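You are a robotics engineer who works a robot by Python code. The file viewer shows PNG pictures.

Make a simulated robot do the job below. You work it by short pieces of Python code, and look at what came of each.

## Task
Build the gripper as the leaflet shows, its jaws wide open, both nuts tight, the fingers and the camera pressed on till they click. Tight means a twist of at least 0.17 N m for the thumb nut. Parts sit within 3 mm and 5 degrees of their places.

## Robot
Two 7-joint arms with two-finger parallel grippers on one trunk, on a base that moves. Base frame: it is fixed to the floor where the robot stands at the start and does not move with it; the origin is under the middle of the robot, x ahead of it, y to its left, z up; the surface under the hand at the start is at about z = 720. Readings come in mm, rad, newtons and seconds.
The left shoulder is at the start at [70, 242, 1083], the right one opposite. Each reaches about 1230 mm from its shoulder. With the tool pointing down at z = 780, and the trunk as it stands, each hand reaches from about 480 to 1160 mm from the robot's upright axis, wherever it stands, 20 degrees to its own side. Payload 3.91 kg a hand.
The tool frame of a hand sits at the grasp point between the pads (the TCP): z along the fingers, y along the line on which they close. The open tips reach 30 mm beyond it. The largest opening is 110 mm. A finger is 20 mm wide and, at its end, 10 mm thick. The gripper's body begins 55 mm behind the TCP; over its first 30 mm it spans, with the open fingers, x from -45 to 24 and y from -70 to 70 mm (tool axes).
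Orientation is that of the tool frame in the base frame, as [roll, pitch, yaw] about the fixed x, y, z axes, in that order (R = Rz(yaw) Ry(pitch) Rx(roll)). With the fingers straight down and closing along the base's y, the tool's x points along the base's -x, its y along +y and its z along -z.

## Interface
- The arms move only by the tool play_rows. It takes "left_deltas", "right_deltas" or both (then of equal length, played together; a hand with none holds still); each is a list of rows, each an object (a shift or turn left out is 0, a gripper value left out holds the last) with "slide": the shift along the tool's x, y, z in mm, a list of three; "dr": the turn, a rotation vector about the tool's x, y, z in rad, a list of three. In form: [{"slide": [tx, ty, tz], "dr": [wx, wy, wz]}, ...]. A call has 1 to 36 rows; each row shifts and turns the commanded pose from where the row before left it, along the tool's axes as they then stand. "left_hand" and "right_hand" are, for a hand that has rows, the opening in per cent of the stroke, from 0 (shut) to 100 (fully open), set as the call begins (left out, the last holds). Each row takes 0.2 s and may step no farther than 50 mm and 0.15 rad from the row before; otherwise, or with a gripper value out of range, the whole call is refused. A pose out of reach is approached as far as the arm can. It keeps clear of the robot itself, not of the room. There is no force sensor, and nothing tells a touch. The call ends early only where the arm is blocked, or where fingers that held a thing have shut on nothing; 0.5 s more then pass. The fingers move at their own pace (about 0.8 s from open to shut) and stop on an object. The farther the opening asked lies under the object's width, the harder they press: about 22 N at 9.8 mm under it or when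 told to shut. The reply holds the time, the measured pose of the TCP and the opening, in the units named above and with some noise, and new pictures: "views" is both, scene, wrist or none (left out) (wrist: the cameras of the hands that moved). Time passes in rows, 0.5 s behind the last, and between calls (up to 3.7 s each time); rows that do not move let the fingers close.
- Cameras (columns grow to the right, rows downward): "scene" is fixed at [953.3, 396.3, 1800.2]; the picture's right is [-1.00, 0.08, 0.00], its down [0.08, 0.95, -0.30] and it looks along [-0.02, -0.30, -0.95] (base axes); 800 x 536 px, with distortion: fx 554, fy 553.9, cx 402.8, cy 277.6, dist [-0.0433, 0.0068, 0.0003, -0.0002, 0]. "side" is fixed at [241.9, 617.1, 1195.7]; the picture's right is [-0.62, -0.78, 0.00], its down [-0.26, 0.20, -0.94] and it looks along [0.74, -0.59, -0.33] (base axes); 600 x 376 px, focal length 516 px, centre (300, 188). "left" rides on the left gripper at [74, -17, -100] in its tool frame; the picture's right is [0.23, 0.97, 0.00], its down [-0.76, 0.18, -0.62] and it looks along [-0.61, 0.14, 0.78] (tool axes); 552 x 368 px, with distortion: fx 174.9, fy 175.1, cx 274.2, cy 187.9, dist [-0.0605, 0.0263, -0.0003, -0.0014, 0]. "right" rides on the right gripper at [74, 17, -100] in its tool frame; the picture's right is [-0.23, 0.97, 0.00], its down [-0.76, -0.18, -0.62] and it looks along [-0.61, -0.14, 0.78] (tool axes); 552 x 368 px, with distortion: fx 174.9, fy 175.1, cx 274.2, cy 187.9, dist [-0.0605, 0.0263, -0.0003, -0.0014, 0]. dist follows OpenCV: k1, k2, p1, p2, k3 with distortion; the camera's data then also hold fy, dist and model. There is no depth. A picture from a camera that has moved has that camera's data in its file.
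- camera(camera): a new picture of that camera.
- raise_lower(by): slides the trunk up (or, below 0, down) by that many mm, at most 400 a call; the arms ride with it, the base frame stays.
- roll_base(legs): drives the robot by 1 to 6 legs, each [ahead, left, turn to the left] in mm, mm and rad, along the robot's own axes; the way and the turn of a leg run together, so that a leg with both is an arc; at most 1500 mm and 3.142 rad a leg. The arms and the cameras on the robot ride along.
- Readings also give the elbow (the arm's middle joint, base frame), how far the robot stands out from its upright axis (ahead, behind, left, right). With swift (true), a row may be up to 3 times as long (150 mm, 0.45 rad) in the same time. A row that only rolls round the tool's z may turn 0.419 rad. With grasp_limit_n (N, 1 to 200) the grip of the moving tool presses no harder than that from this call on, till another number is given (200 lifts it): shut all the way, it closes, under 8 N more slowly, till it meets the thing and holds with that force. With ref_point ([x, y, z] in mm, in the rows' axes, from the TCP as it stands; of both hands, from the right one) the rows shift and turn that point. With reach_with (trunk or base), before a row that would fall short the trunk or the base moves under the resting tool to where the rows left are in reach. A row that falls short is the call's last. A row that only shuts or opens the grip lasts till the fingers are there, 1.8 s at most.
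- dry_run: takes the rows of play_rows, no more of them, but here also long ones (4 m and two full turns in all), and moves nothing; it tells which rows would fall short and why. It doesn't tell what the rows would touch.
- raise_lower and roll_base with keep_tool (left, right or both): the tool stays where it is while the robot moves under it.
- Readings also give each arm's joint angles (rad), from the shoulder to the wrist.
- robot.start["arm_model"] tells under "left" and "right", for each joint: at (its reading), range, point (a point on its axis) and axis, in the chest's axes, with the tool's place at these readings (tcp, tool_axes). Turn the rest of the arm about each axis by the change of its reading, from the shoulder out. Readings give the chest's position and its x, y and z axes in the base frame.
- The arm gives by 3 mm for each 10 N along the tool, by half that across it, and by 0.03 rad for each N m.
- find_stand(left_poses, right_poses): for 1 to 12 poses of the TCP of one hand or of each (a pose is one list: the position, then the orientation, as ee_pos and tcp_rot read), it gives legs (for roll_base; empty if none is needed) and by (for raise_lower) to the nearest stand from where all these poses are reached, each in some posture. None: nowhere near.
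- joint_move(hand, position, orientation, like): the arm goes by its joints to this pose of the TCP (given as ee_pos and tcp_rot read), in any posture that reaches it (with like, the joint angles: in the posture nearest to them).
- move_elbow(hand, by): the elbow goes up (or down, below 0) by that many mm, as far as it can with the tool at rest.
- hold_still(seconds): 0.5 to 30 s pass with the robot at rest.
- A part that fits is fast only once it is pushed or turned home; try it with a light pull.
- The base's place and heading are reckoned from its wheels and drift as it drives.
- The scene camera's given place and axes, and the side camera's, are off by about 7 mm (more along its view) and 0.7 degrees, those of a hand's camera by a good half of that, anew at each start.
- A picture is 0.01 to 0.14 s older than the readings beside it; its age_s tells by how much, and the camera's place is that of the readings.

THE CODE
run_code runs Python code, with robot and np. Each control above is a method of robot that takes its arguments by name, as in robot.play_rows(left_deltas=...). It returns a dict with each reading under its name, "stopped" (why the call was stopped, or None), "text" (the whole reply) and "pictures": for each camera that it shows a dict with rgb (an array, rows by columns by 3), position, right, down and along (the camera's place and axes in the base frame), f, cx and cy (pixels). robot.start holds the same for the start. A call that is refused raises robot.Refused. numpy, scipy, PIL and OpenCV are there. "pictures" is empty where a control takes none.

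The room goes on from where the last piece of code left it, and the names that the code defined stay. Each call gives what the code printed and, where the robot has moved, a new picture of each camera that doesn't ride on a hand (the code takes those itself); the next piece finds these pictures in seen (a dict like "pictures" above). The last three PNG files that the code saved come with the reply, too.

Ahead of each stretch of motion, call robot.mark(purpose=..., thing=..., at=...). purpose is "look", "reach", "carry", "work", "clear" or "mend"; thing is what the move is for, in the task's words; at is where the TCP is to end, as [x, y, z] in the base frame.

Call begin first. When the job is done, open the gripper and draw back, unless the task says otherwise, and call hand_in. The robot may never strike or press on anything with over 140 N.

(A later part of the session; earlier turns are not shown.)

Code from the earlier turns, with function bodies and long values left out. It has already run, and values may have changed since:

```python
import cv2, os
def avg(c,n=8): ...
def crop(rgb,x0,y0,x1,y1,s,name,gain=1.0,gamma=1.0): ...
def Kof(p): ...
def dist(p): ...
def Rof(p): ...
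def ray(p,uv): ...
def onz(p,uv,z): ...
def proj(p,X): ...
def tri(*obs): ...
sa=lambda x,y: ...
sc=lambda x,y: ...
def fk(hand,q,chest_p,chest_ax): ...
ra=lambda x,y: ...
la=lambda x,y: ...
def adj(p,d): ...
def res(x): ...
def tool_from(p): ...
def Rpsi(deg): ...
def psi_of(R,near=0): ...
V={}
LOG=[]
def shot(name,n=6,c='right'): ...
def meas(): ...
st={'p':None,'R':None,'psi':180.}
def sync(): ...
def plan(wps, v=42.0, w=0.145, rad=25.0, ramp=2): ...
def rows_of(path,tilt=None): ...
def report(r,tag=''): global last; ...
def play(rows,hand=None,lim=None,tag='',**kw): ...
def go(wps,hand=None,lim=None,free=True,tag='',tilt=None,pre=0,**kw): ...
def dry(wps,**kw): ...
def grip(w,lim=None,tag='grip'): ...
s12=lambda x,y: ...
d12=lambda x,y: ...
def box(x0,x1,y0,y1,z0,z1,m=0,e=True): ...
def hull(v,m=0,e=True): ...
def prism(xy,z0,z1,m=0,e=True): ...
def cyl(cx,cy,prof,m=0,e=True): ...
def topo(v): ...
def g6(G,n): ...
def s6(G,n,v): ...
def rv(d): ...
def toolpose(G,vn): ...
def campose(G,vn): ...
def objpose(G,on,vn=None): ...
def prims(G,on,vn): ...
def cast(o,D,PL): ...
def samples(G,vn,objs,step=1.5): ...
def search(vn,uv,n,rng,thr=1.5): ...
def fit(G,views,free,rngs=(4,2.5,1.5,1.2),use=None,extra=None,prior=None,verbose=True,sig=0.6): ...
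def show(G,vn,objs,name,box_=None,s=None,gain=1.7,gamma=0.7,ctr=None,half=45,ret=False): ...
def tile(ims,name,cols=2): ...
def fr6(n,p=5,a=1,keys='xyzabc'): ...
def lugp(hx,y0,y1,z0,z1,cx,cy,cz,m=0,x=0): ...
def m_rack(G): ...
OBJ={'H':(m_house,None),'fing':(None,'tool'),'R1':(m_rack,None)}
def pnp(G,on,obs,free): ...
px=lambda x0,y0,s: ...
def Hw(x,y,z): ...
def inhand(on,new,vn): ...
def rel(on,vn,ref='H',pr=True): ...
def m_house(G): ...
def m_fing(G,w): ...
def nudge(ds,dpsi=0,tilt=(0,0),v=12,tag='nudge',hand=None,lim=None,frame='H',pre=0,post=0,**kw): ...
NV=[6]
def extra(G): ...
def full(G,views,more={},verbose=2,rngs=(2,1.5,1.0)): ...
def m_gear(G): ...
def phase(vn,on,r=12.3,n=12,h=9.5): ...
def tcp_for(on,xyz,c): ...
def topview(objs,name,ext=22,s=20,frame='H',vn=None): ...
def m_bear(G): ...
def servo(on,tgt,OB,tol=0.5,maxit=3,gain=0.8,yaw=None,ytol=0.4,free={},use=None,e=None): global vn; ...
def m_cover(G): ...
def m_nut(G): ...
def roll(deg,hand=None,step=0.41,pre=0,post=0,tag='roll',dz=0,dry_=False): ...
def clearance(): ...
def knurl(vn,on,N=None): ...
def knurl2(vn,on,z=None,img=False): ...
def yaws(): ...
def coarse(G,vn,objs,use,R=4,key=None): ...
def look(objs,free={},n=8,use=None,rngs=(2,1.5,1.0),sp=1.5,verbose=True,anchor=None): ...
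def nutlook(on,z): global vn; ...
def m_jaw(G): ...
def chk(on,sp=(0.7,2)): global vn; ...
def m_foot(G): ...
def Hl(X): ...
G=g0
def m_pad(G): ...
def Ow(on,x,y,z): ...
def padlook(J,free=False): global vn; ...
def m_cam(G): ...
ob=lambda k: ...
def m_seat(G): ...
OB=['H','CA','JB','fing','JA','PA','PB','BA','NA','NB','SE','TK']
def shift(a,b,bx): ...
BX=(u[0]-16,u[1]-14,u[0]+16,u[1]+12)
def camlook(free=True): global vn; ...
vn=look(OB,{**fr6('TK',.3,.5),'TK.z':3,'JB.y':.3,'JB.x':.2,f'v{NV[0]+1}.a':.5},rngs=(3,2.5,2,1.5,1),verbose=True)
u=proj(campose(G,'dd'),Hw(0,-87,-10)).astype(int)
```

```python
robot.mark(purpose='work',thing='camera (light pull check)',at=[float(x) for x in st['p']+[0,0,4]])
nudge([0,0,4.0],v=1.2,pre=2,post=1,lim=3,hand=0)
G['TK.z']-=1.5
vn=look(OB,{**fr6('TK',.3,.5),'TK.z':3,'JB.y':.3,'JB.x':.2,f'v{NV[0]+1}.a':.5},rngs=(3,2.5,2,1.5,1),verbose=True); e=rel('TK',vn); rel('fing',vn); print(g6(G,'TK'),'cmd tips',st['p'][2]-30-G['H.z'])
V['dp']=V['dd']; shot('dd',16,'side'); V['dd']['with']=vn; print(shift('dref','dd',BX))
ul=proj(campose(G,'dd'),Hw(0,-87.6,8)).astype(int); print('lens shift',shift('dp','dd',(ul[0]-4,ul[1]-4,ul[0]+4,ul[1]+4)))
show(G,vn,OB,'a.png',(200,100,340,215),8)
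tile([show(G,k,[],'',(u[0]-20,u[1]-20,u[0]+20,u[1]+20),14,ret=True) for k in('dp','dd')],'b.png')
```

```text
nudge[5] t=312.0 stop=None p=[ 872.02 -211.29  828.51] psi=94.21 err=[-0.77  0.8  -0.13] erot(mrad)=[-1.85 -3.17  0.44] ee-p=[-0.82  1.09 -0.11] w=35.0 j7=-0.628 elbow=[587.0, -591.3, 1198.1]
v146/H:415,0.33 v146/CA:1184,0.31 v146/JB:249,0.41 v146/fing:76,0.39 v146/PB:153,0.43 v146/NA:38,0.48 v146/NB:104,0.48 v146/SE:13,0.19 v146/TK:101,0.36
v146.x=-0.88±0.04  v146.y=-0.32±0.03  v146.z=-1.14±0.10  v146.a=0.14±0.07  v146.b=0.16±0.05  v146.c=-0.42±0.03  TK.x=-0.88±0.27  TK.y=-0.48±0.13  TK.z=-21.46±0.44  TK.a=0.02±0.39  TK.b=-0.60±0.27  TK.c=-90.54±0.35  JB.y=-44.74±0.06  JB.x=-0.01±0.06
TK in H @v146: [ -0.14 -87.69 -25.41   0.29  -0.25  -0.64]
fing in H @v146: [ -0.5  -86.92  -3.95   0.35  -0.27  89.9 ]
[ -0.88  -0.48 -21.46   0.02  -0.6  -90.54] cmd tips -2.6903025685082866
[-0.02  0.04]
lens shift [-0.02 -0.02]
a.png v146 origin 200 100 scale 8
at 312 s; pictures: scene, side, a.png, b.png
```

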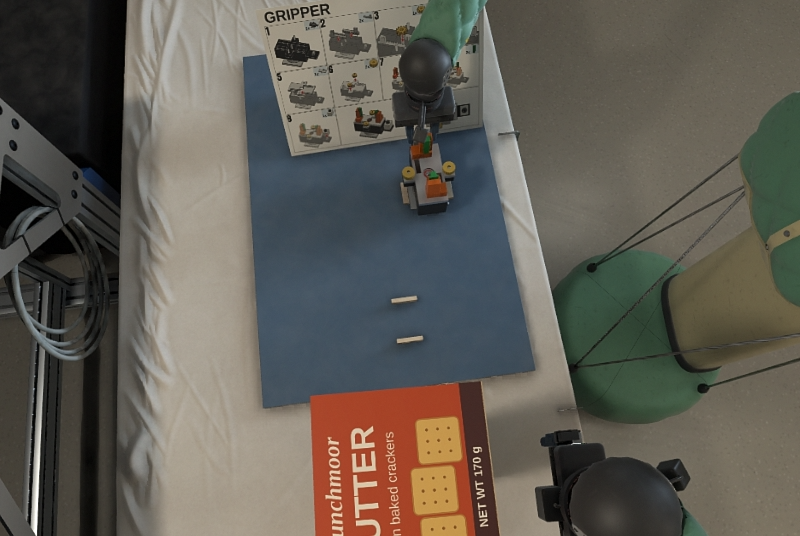

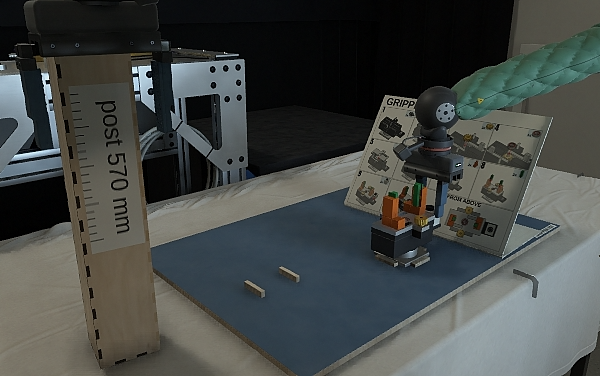

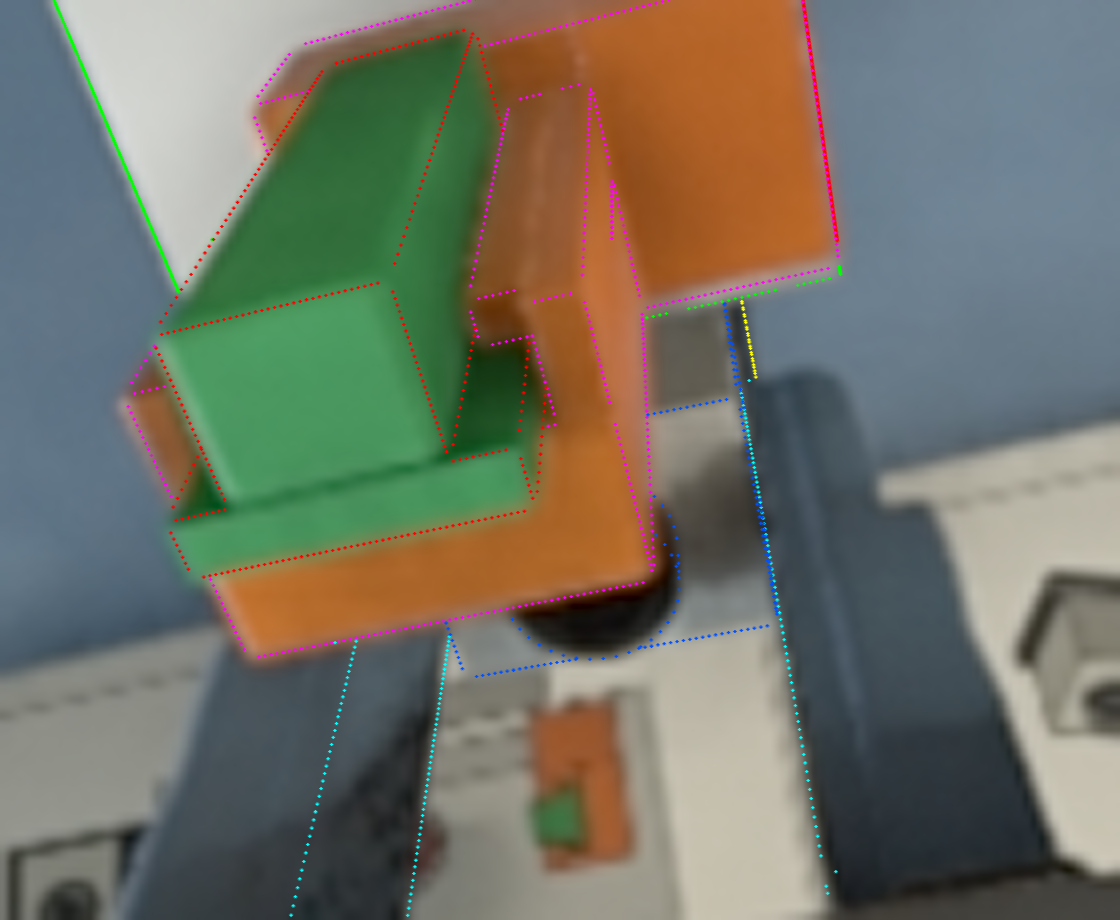

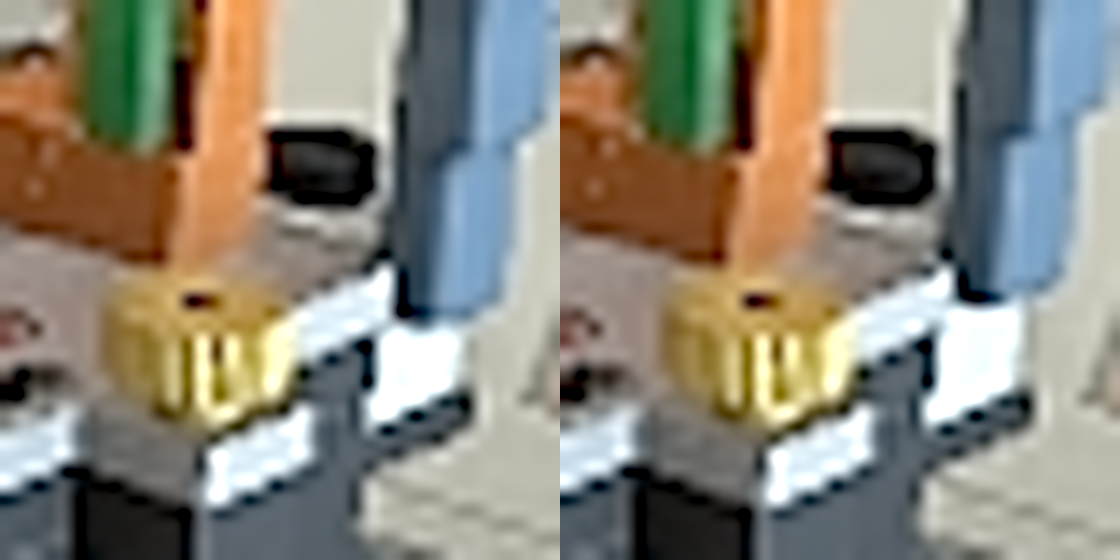

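```python
robot.mark(purpose='clear',thing='camera',at=[float(x) for x in st['p']+[0,0,130]])
vprev=vn; e0=rel('fing',vn)
grip(52,lim=200)
OBJ['KA']=(m_cam,'H'); s6(G,'KA',[0,-87.6,-25.5,0,0,0])
OB=['H','CA','JB','fing','JA','PA','PB','BA','NA','NB','SE','KA']
vn=look(OB,{**fr6('KA',.5,.5),'KA.z':2,'JB.y':.3,'JB.x':.2,f'v{NV[0]+1}.a':.5},rngs=(3,2.5,2,1.5,1),verbose=True); e1=rel('fing',vn); print('spring',e1-e0)
V['dp']=V['dd']; shot('dd',16,'side'); V['dd']['with']=vn
ub=proj(campose(G,'dd'),st['p']+[0,0,90]).astype(int); print('hand body shift px',shift('dp','dd',(ub[0]-20,ub[1]-14,ub[0]+20,ub[1]+6)))
show(G,vn,OB,'a.png',(200,100,340,215),8)
```

```text
fing in H @v146: [ -0.5  -86.92  -3.95   0.35  -0.27  89.9 ]
grip t=312.6 stop=None p=[ 872.6  -209.66  830.  ] psi=94.24 err=[-0.19  2.42  1.36] erot(mrad)=[-3.89  6.01 -0.25] ee-p=[-1.    0.06 -0.2 ] w=51.9 j7=-0.634 elbow=[585.9, -589.7, 1197.3]
v147/H:356,0.34 v147/CA:1055,0.30 v147/JB:248,0.42 v147/fing:108,0.31 v147/PB:147,0.42 v147/NA:40,0.47 v147/NB:98,0.47 v147/SE:19,0.17 v147/KA:109,0.28
v147.x=-1.40±0.04  v147.y=-1.47±0.04  v147.z=-0.79±0.10  v147.a=-0.03±0.07  v147.b=0.16±0.05  v147.c=-0.38±0.03  KA.x=-0.25±0.13  KA.y=-87.59±0.37  KA.z=-24.94±0.53  KA.a=0.13±0.41  KA.b=0.07±0.26  KA.c=-0.57±0.33  JB.y=-44.64±0.06  JB.x=-0.04±0.06
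fing in H @v147: [ -0.34 -86.25  -2.11   0.24  -0.63  89.97]
spring [ 0.15  0.66  1.84 -0.11 -0.36  0.07]
hand body shift px [ 0.19 -0.91]
a.png v147 origin 200 100 scale 8
at 313 s; pictures: scene, side, a.png
```

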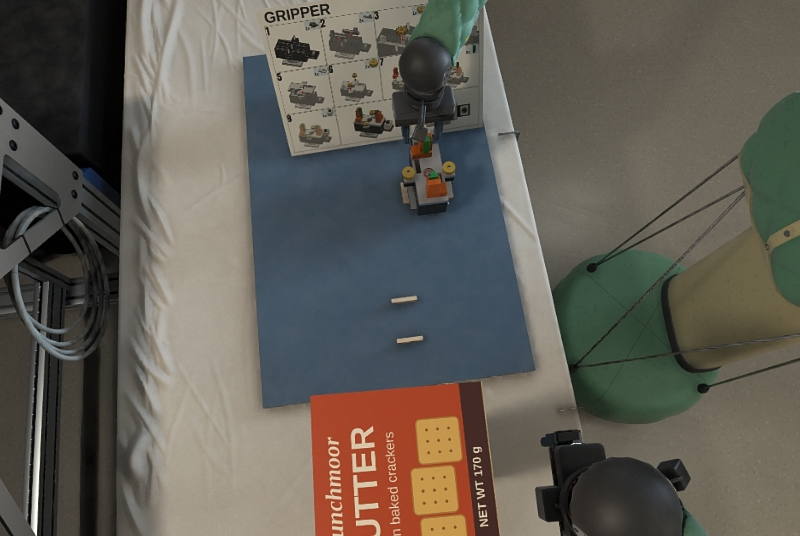

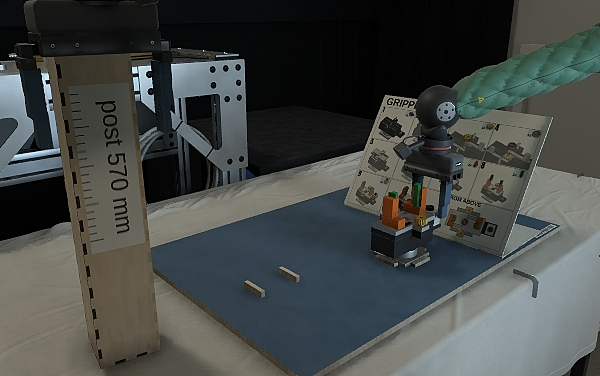

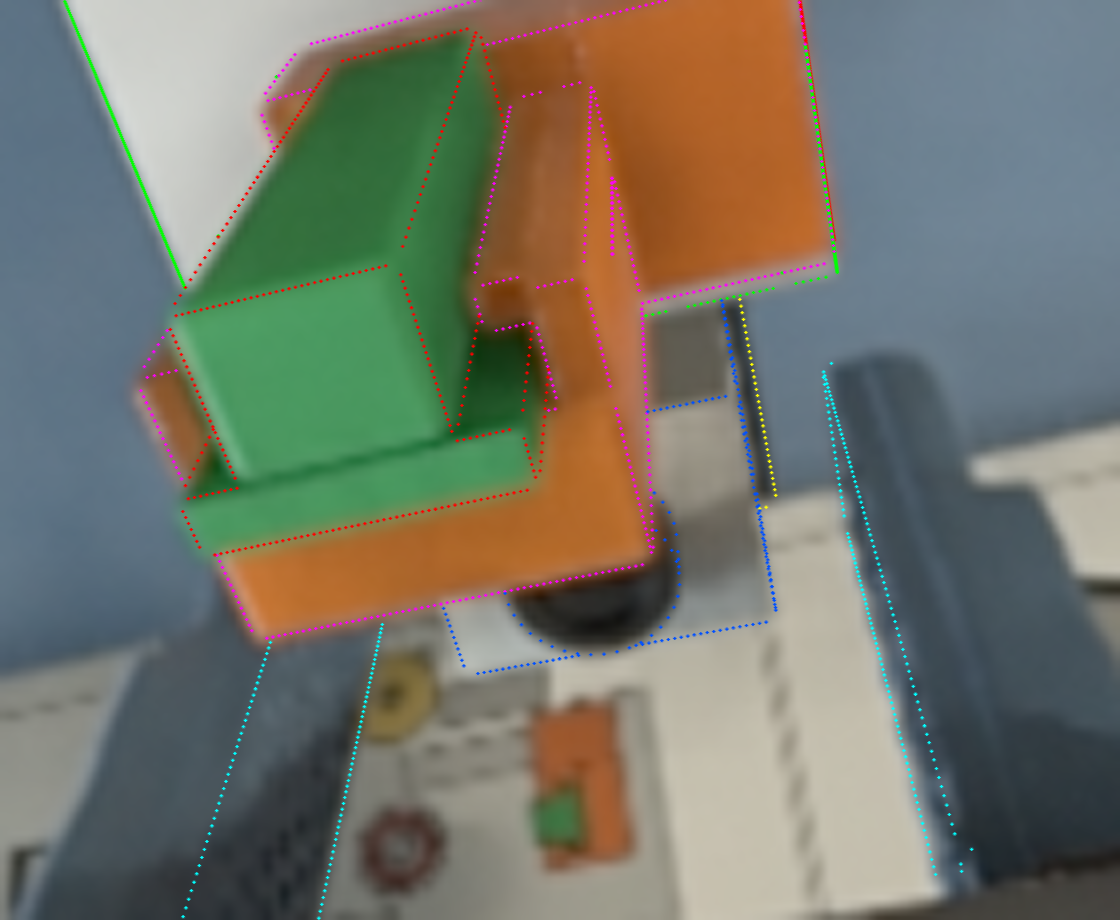

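```python
pe=Hw(0,-60,0); pe[2]=1010
W=[(st['p']+[0,0,125],st['psi']),(pe,st['psi'])]
dry(W,ramp=3)
robot.mark(purpose='clear',thing='camera',at=[float(x) for x in pe])
go(W,free=False,ramp=3,rad=15,v=35,tag='draw back'); print(clearance())
vn=look(OB,{'JA.y':.5,'JB.y':.5},n=16,rngs=(2.5,2,1.5,1))
show(G,vn,OB,'a.png',(215,20,345,160),7)
crop(V[vn]['f32'],215,20,345,160,7,'b.png',1.5,0.8)
```

```text
8 every row is in reach
draw back[9] t=315.0 stop=None p=[ 870.02 -184.77 1011.02] psi=94.18 err=[ 0.4  -0.18  1.02] erot(mrad)=[1.27 0.   0.83] ee-p=[-0.72  0.67 -0.12] w=51.9 j7=-0.586 elbow=[585.4, -600.8, 1262.9]
241.6139301468827
v148/H:76,0.45 v148/CA:302,0.28 v148/JB:74,0.39 v148/fing:139,0.36 v148/JA:104,0.42 v148/PA:38,0.36 v148/PB:36,0.41 v148/NA:71,0.24 v148/NB:75,0.30 v148/SE:7,0.71 v148/KA:69,0.23
v148.x=-0.95±0.24  v148.y=-0.25±0.25  v148.z=0.17±0.37  v148.a=-0.00±0.07  v148.b=-0.04±0.07  v148.c=-0.23±0.06  JA.y=43.63±0.13  JB.y=-44.30±0.16
a.png v148 origin 215 20 scale 7
at 315 s; pictures: scene, side, a.png, b.png
```

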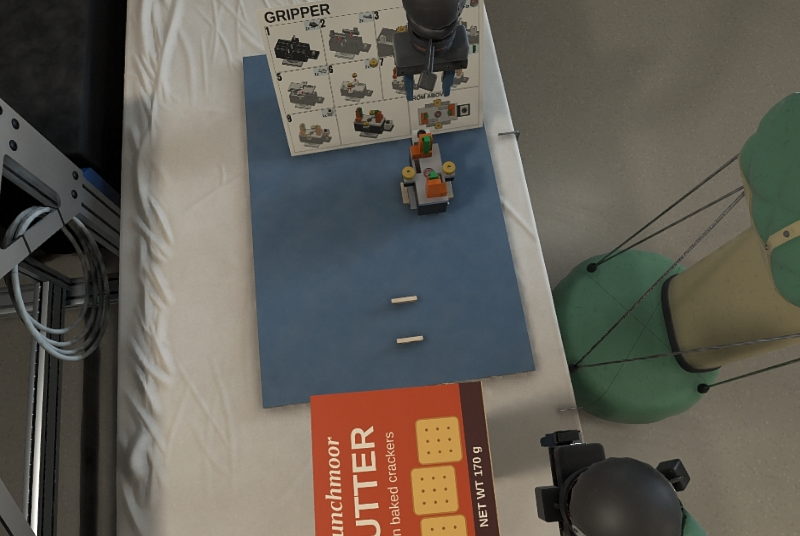

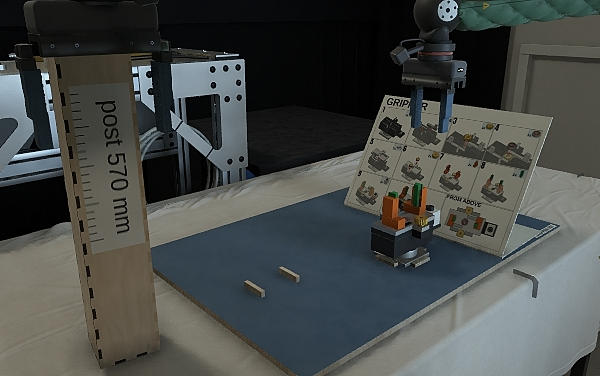

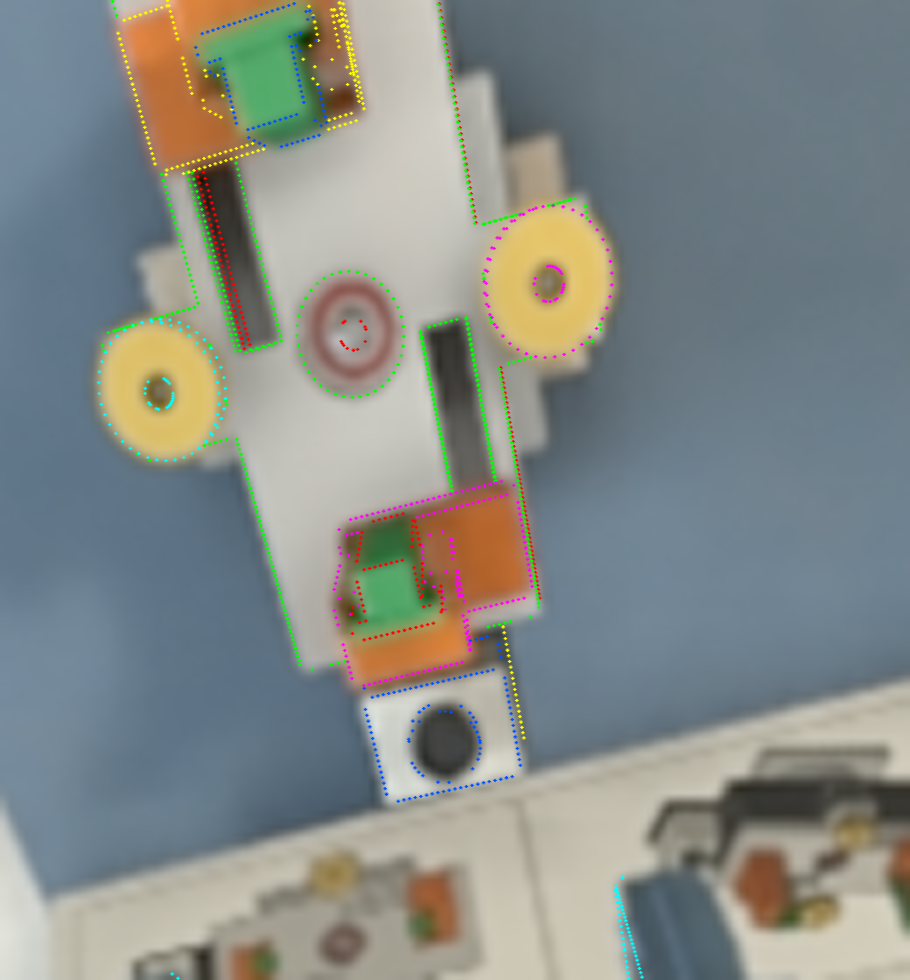

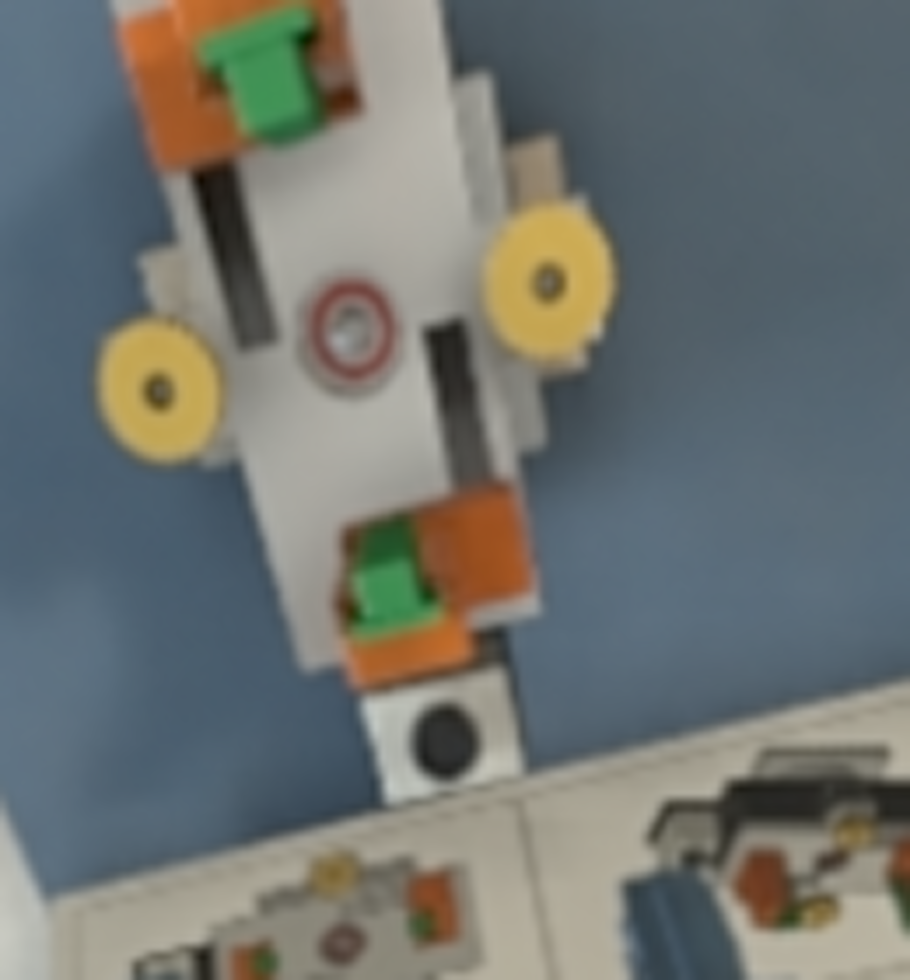

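```python
OBF=['H','CA','JB','fing','JA','PA','PB','BA','NA','NB','SE']
views={'v148':OBF+['KA'],'v147':OBF+['KA'],'v136':OBF,'v140':OBF}
fr={**fr6('JA',1,1.5),**fr6('JB',1,1.5),**fr6('KA',1,1.5),'PA.z':2,'PB.z':2,'PA.x':.3,'PB.x':.3,'PA.y':.3,'PB.y':.3,'NA.z':1,'NB.z':1}
for k in views: fr.update({**fr6(k,1,0.1),k+'.c':.3})
fit(G,views,fr,rngs=(1.5,1.2,1),verbose=2,use=[o for o in OBF+['KA'] if o not in('fing','SE')])
# rectify leaflet from the hand camera and the scene camera
A=np.array([1148,-231,731.]);B=np.array([720,-275,731.]);C=np.array([1163,-388,993.])
ex=(B-A)/np.linalg.norm(B-A); ey=(C-A)-ex*((C-A)@ex); ey/=np.linalg.norm(ey)
def rect(k,u0,u1,v0,v1,s=6):
    uu,vv=np.meshgrid(np.arange(u0,u1,1/s),np.arange(v1,v0,-1/s)); X=A+uu.reshape(-1,1)*ex+vv.reshape(-1,1)*ey
    p=proj(campose(G,k),X).reshape(*uu.shape,2).astype(np.float32)
    a=cv2.remap(V[k]['f32'].astype(np.float32),p[...,0],p[...,1],cv2.INTER_CUBIC); return (255*np.clip(a*1.4/255,0,1)**.8).astype(np.uint8)
shot('sF',16,'scene'); shot('dF',16,'side')
tile([rect('sF',270,430,0,100),rect('v148',270,430,0,100)],'a.png',1)
u=proj(campose(G,'dF'),Hw(0,-10,0)).astype(int); crop(V['dF']['f32'],u[0]-45,u[1]-50,u[0]+55,u[1]+50,10,'b.png',1.6,0.75)
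tile([np.asarray(V['s0']['rgb'])[0:420,200:600],np.asarray(V['sF']['rgb'])[0:420,200:600]],'c.png',2)
```

```text
v148/H:78,0.45 v148/CA:301,0.28 v148/JB:74,0.36 v148/JA:124,0.37 v148/PA:40,0.26 v148/PB:35,0.45 v148/NA:71,0.26 v148/NB:77,0.32 v148/KA:70,0.24 v147/H:331,0.34 v147/CA:1106,0.30 v147/JB:259,0.28 v147/PB:149,0.44 v147/NA:45,0.44 v147/NB:100,0.47 v147/KA:107,0.24 v136/H:110,0.51 v136/CA:394,0.34 v136/JB:156,0.35 v136/JA:172,0.33 v136/PA:70,0.27 v136/PB:80,0.34 v136/NA:70,0.33 v136/NB:79,0.23 v140/H:215,0.39 v140/CA:1039,0.32 v140/JB:258,0.31 v140/PB:138,0.35 v140/NA:45,0.48 v140/NB:97,0.47
JA.x=0.21±0.09  JA.y=43.71±0.10  JA.z=10.41±0.39  JA.a=-0.31±0.14  JA.b=0.13±0.12  JA.c=180.30±0.19  JB.x=0.04±0.05  JB.y=-44.79±0.05  JB.z=8.31±0.14  JB.a=0.04±0.09  JB.b=0.19±0.08  JB.c=1.17±0.10  KA.x=-0.27±0.14  KA.y=-87.39±0.52  KA.z=-24.82±0.47  KA.a=0.33±0.76  KA.b=0.28±0.29  KA.c=-1.01±0.38  PA.z=18.20±0.75  PB.z=18.40±0.18  PA.x=0.25±0.13  PB.x=-0.09±0.06  PA.y=0.30±0.09  PB.y=0.13±0.08  NA.z=8.34±0.22  NB.z=7.23±0.09
at 315 s; pictures: a.png, b.png, c.png
```

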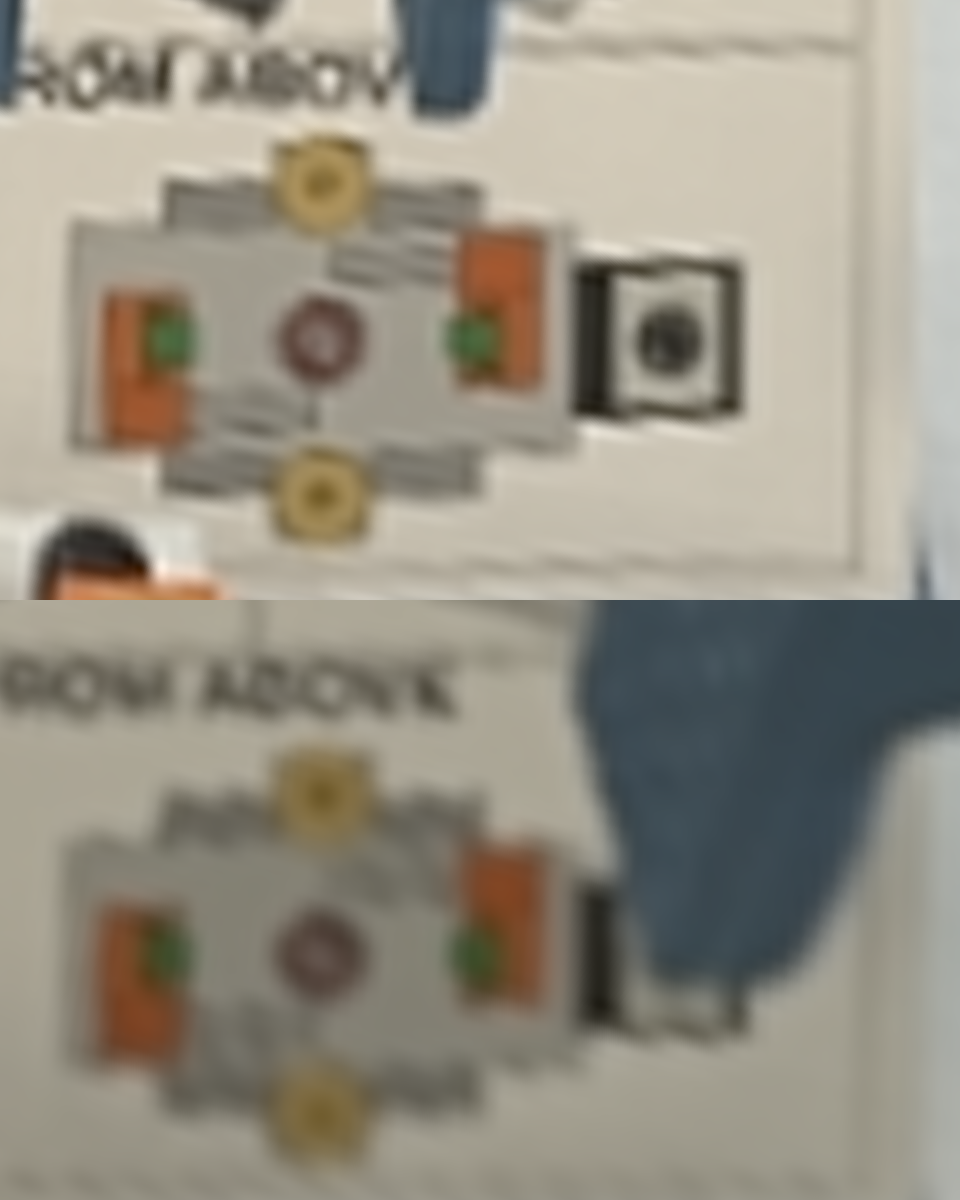

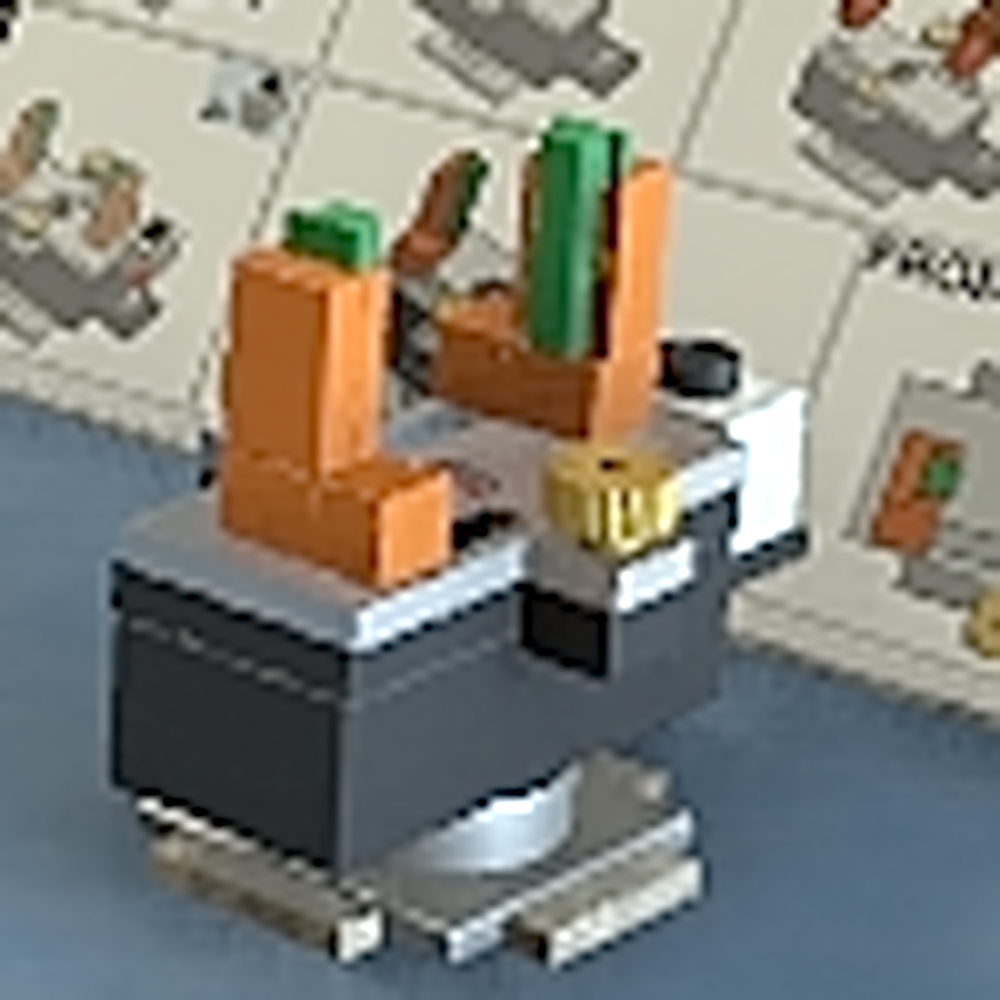

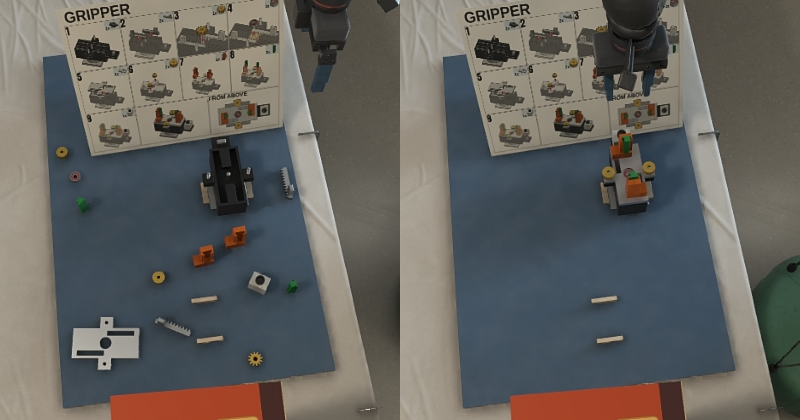

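```python
G['JA.z']=8.8; G['NA.z']=7.4
ob2=['H','CA','JB','JA','PA','PB','NA','NB','SE','KA']
print(list(V['dF'].keys()))
cd0={k:G[k] for k in G if k.startswith('cd.')}
fit(G,{'dF':ob2},{'cd.x':2,'cd.y':2,'cd.z':2,'JA.z':3,'JB.z':3,'PA.z':3,'PB.z':3,'KA.z':3,'JA.b':1,'JB.b':1},rngs=(1.5,1.2,1,0.8))
show(G,'dF',ob2,'a.png',(u[0]-45,u[1]-50,u[0]+45,u[1]+45),12)
fit(G,{'dF':ob2},{'cd.x':2,'cd.y':2,'cd.z':2},rngs=(1,),verbose=False)
G.update(cd0)
# has the near finger moved since it was pressed? compare side pictures before and after the last two parts
ua=proj(campose(G,'dF'),Ow('JA',0,-5,25)).astype(int)
print('JA shift',shift('dN','dF',(ua[0]-9,ua[1]-8,ua[0]+12,ua[1]+14)),'housing shift',shift('dN','dF',(BX[0],BX[1]+12,BX[2],BX[3]+14)))
```

```text
['position', 'right', 'down', 'along', 'f', 'cx', 'cy', 'age_s', 'rgb', 'f32', 'tool', 'w']
dF/H:103,0.26 dF/CA:124,0.27 dF/JB:84,0.20 dF/JA:85,0.25 dF/PA:13,0.34 dF/PB:32,0.17 dF/NA:7,0.20 dF/NB:45,0.25 dF/SE:6,0.30 dF/KA:49,0.24
cd.x=3.89±0.86  cd.y=7.25±1.05  cd.z=-1.10±0.58  JA.z=8.41±0.28  JB.z=8.57±0.33  PA.z=18.19±0.70  PB.z=17.95±0.59  KA.z=-24.74±0.28  JA.b=0.10±0.35  JB.b=0.25±0.28
a.png dF origin 360 171 scale 12
JA shift [-0.05  0.06] housing shift [-0.01  0.04]
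at 315 s; pictures: a.png
```

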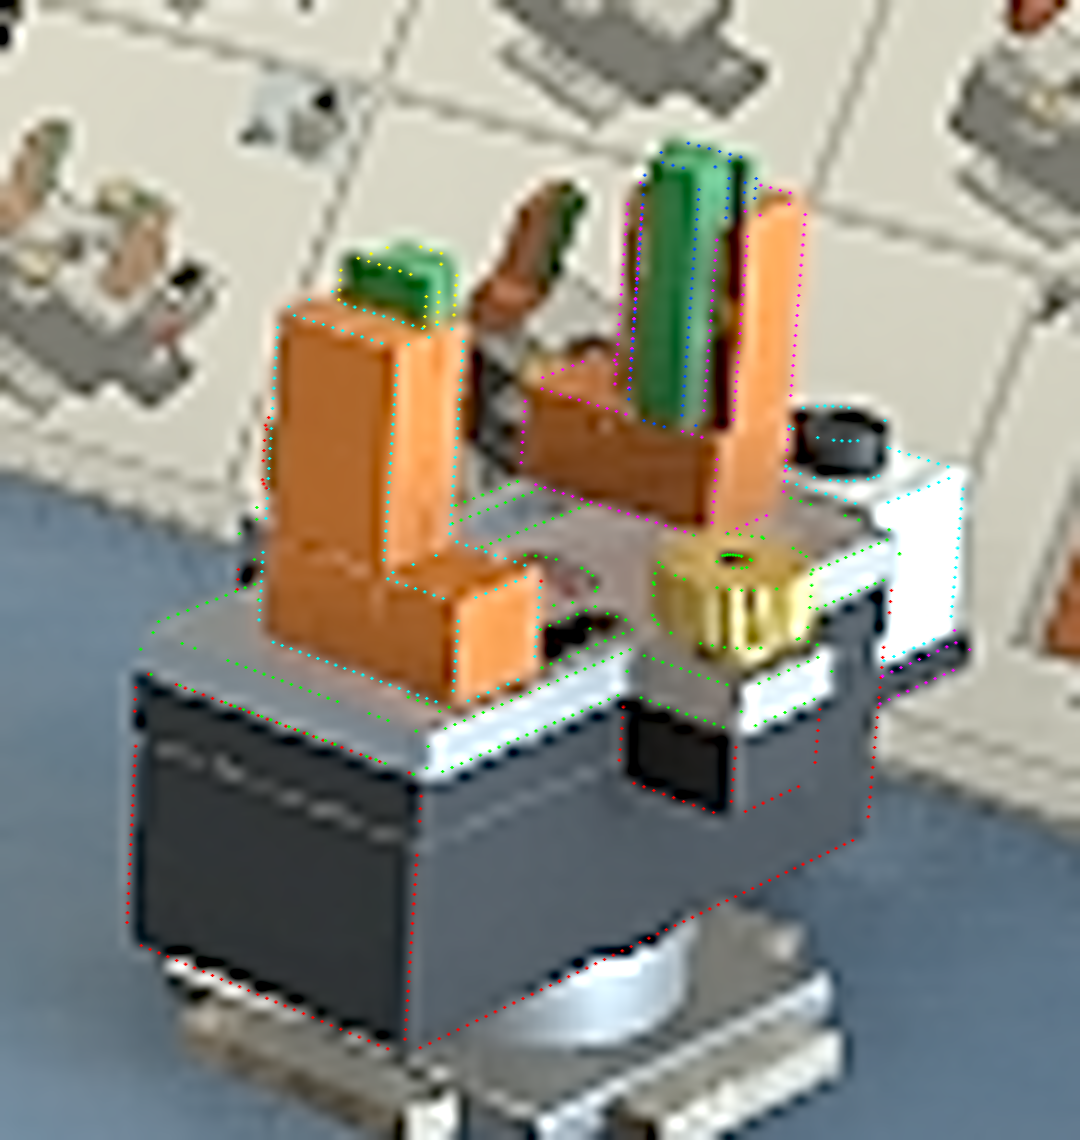

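Request:
hand_in()

```text
Handed in.
```

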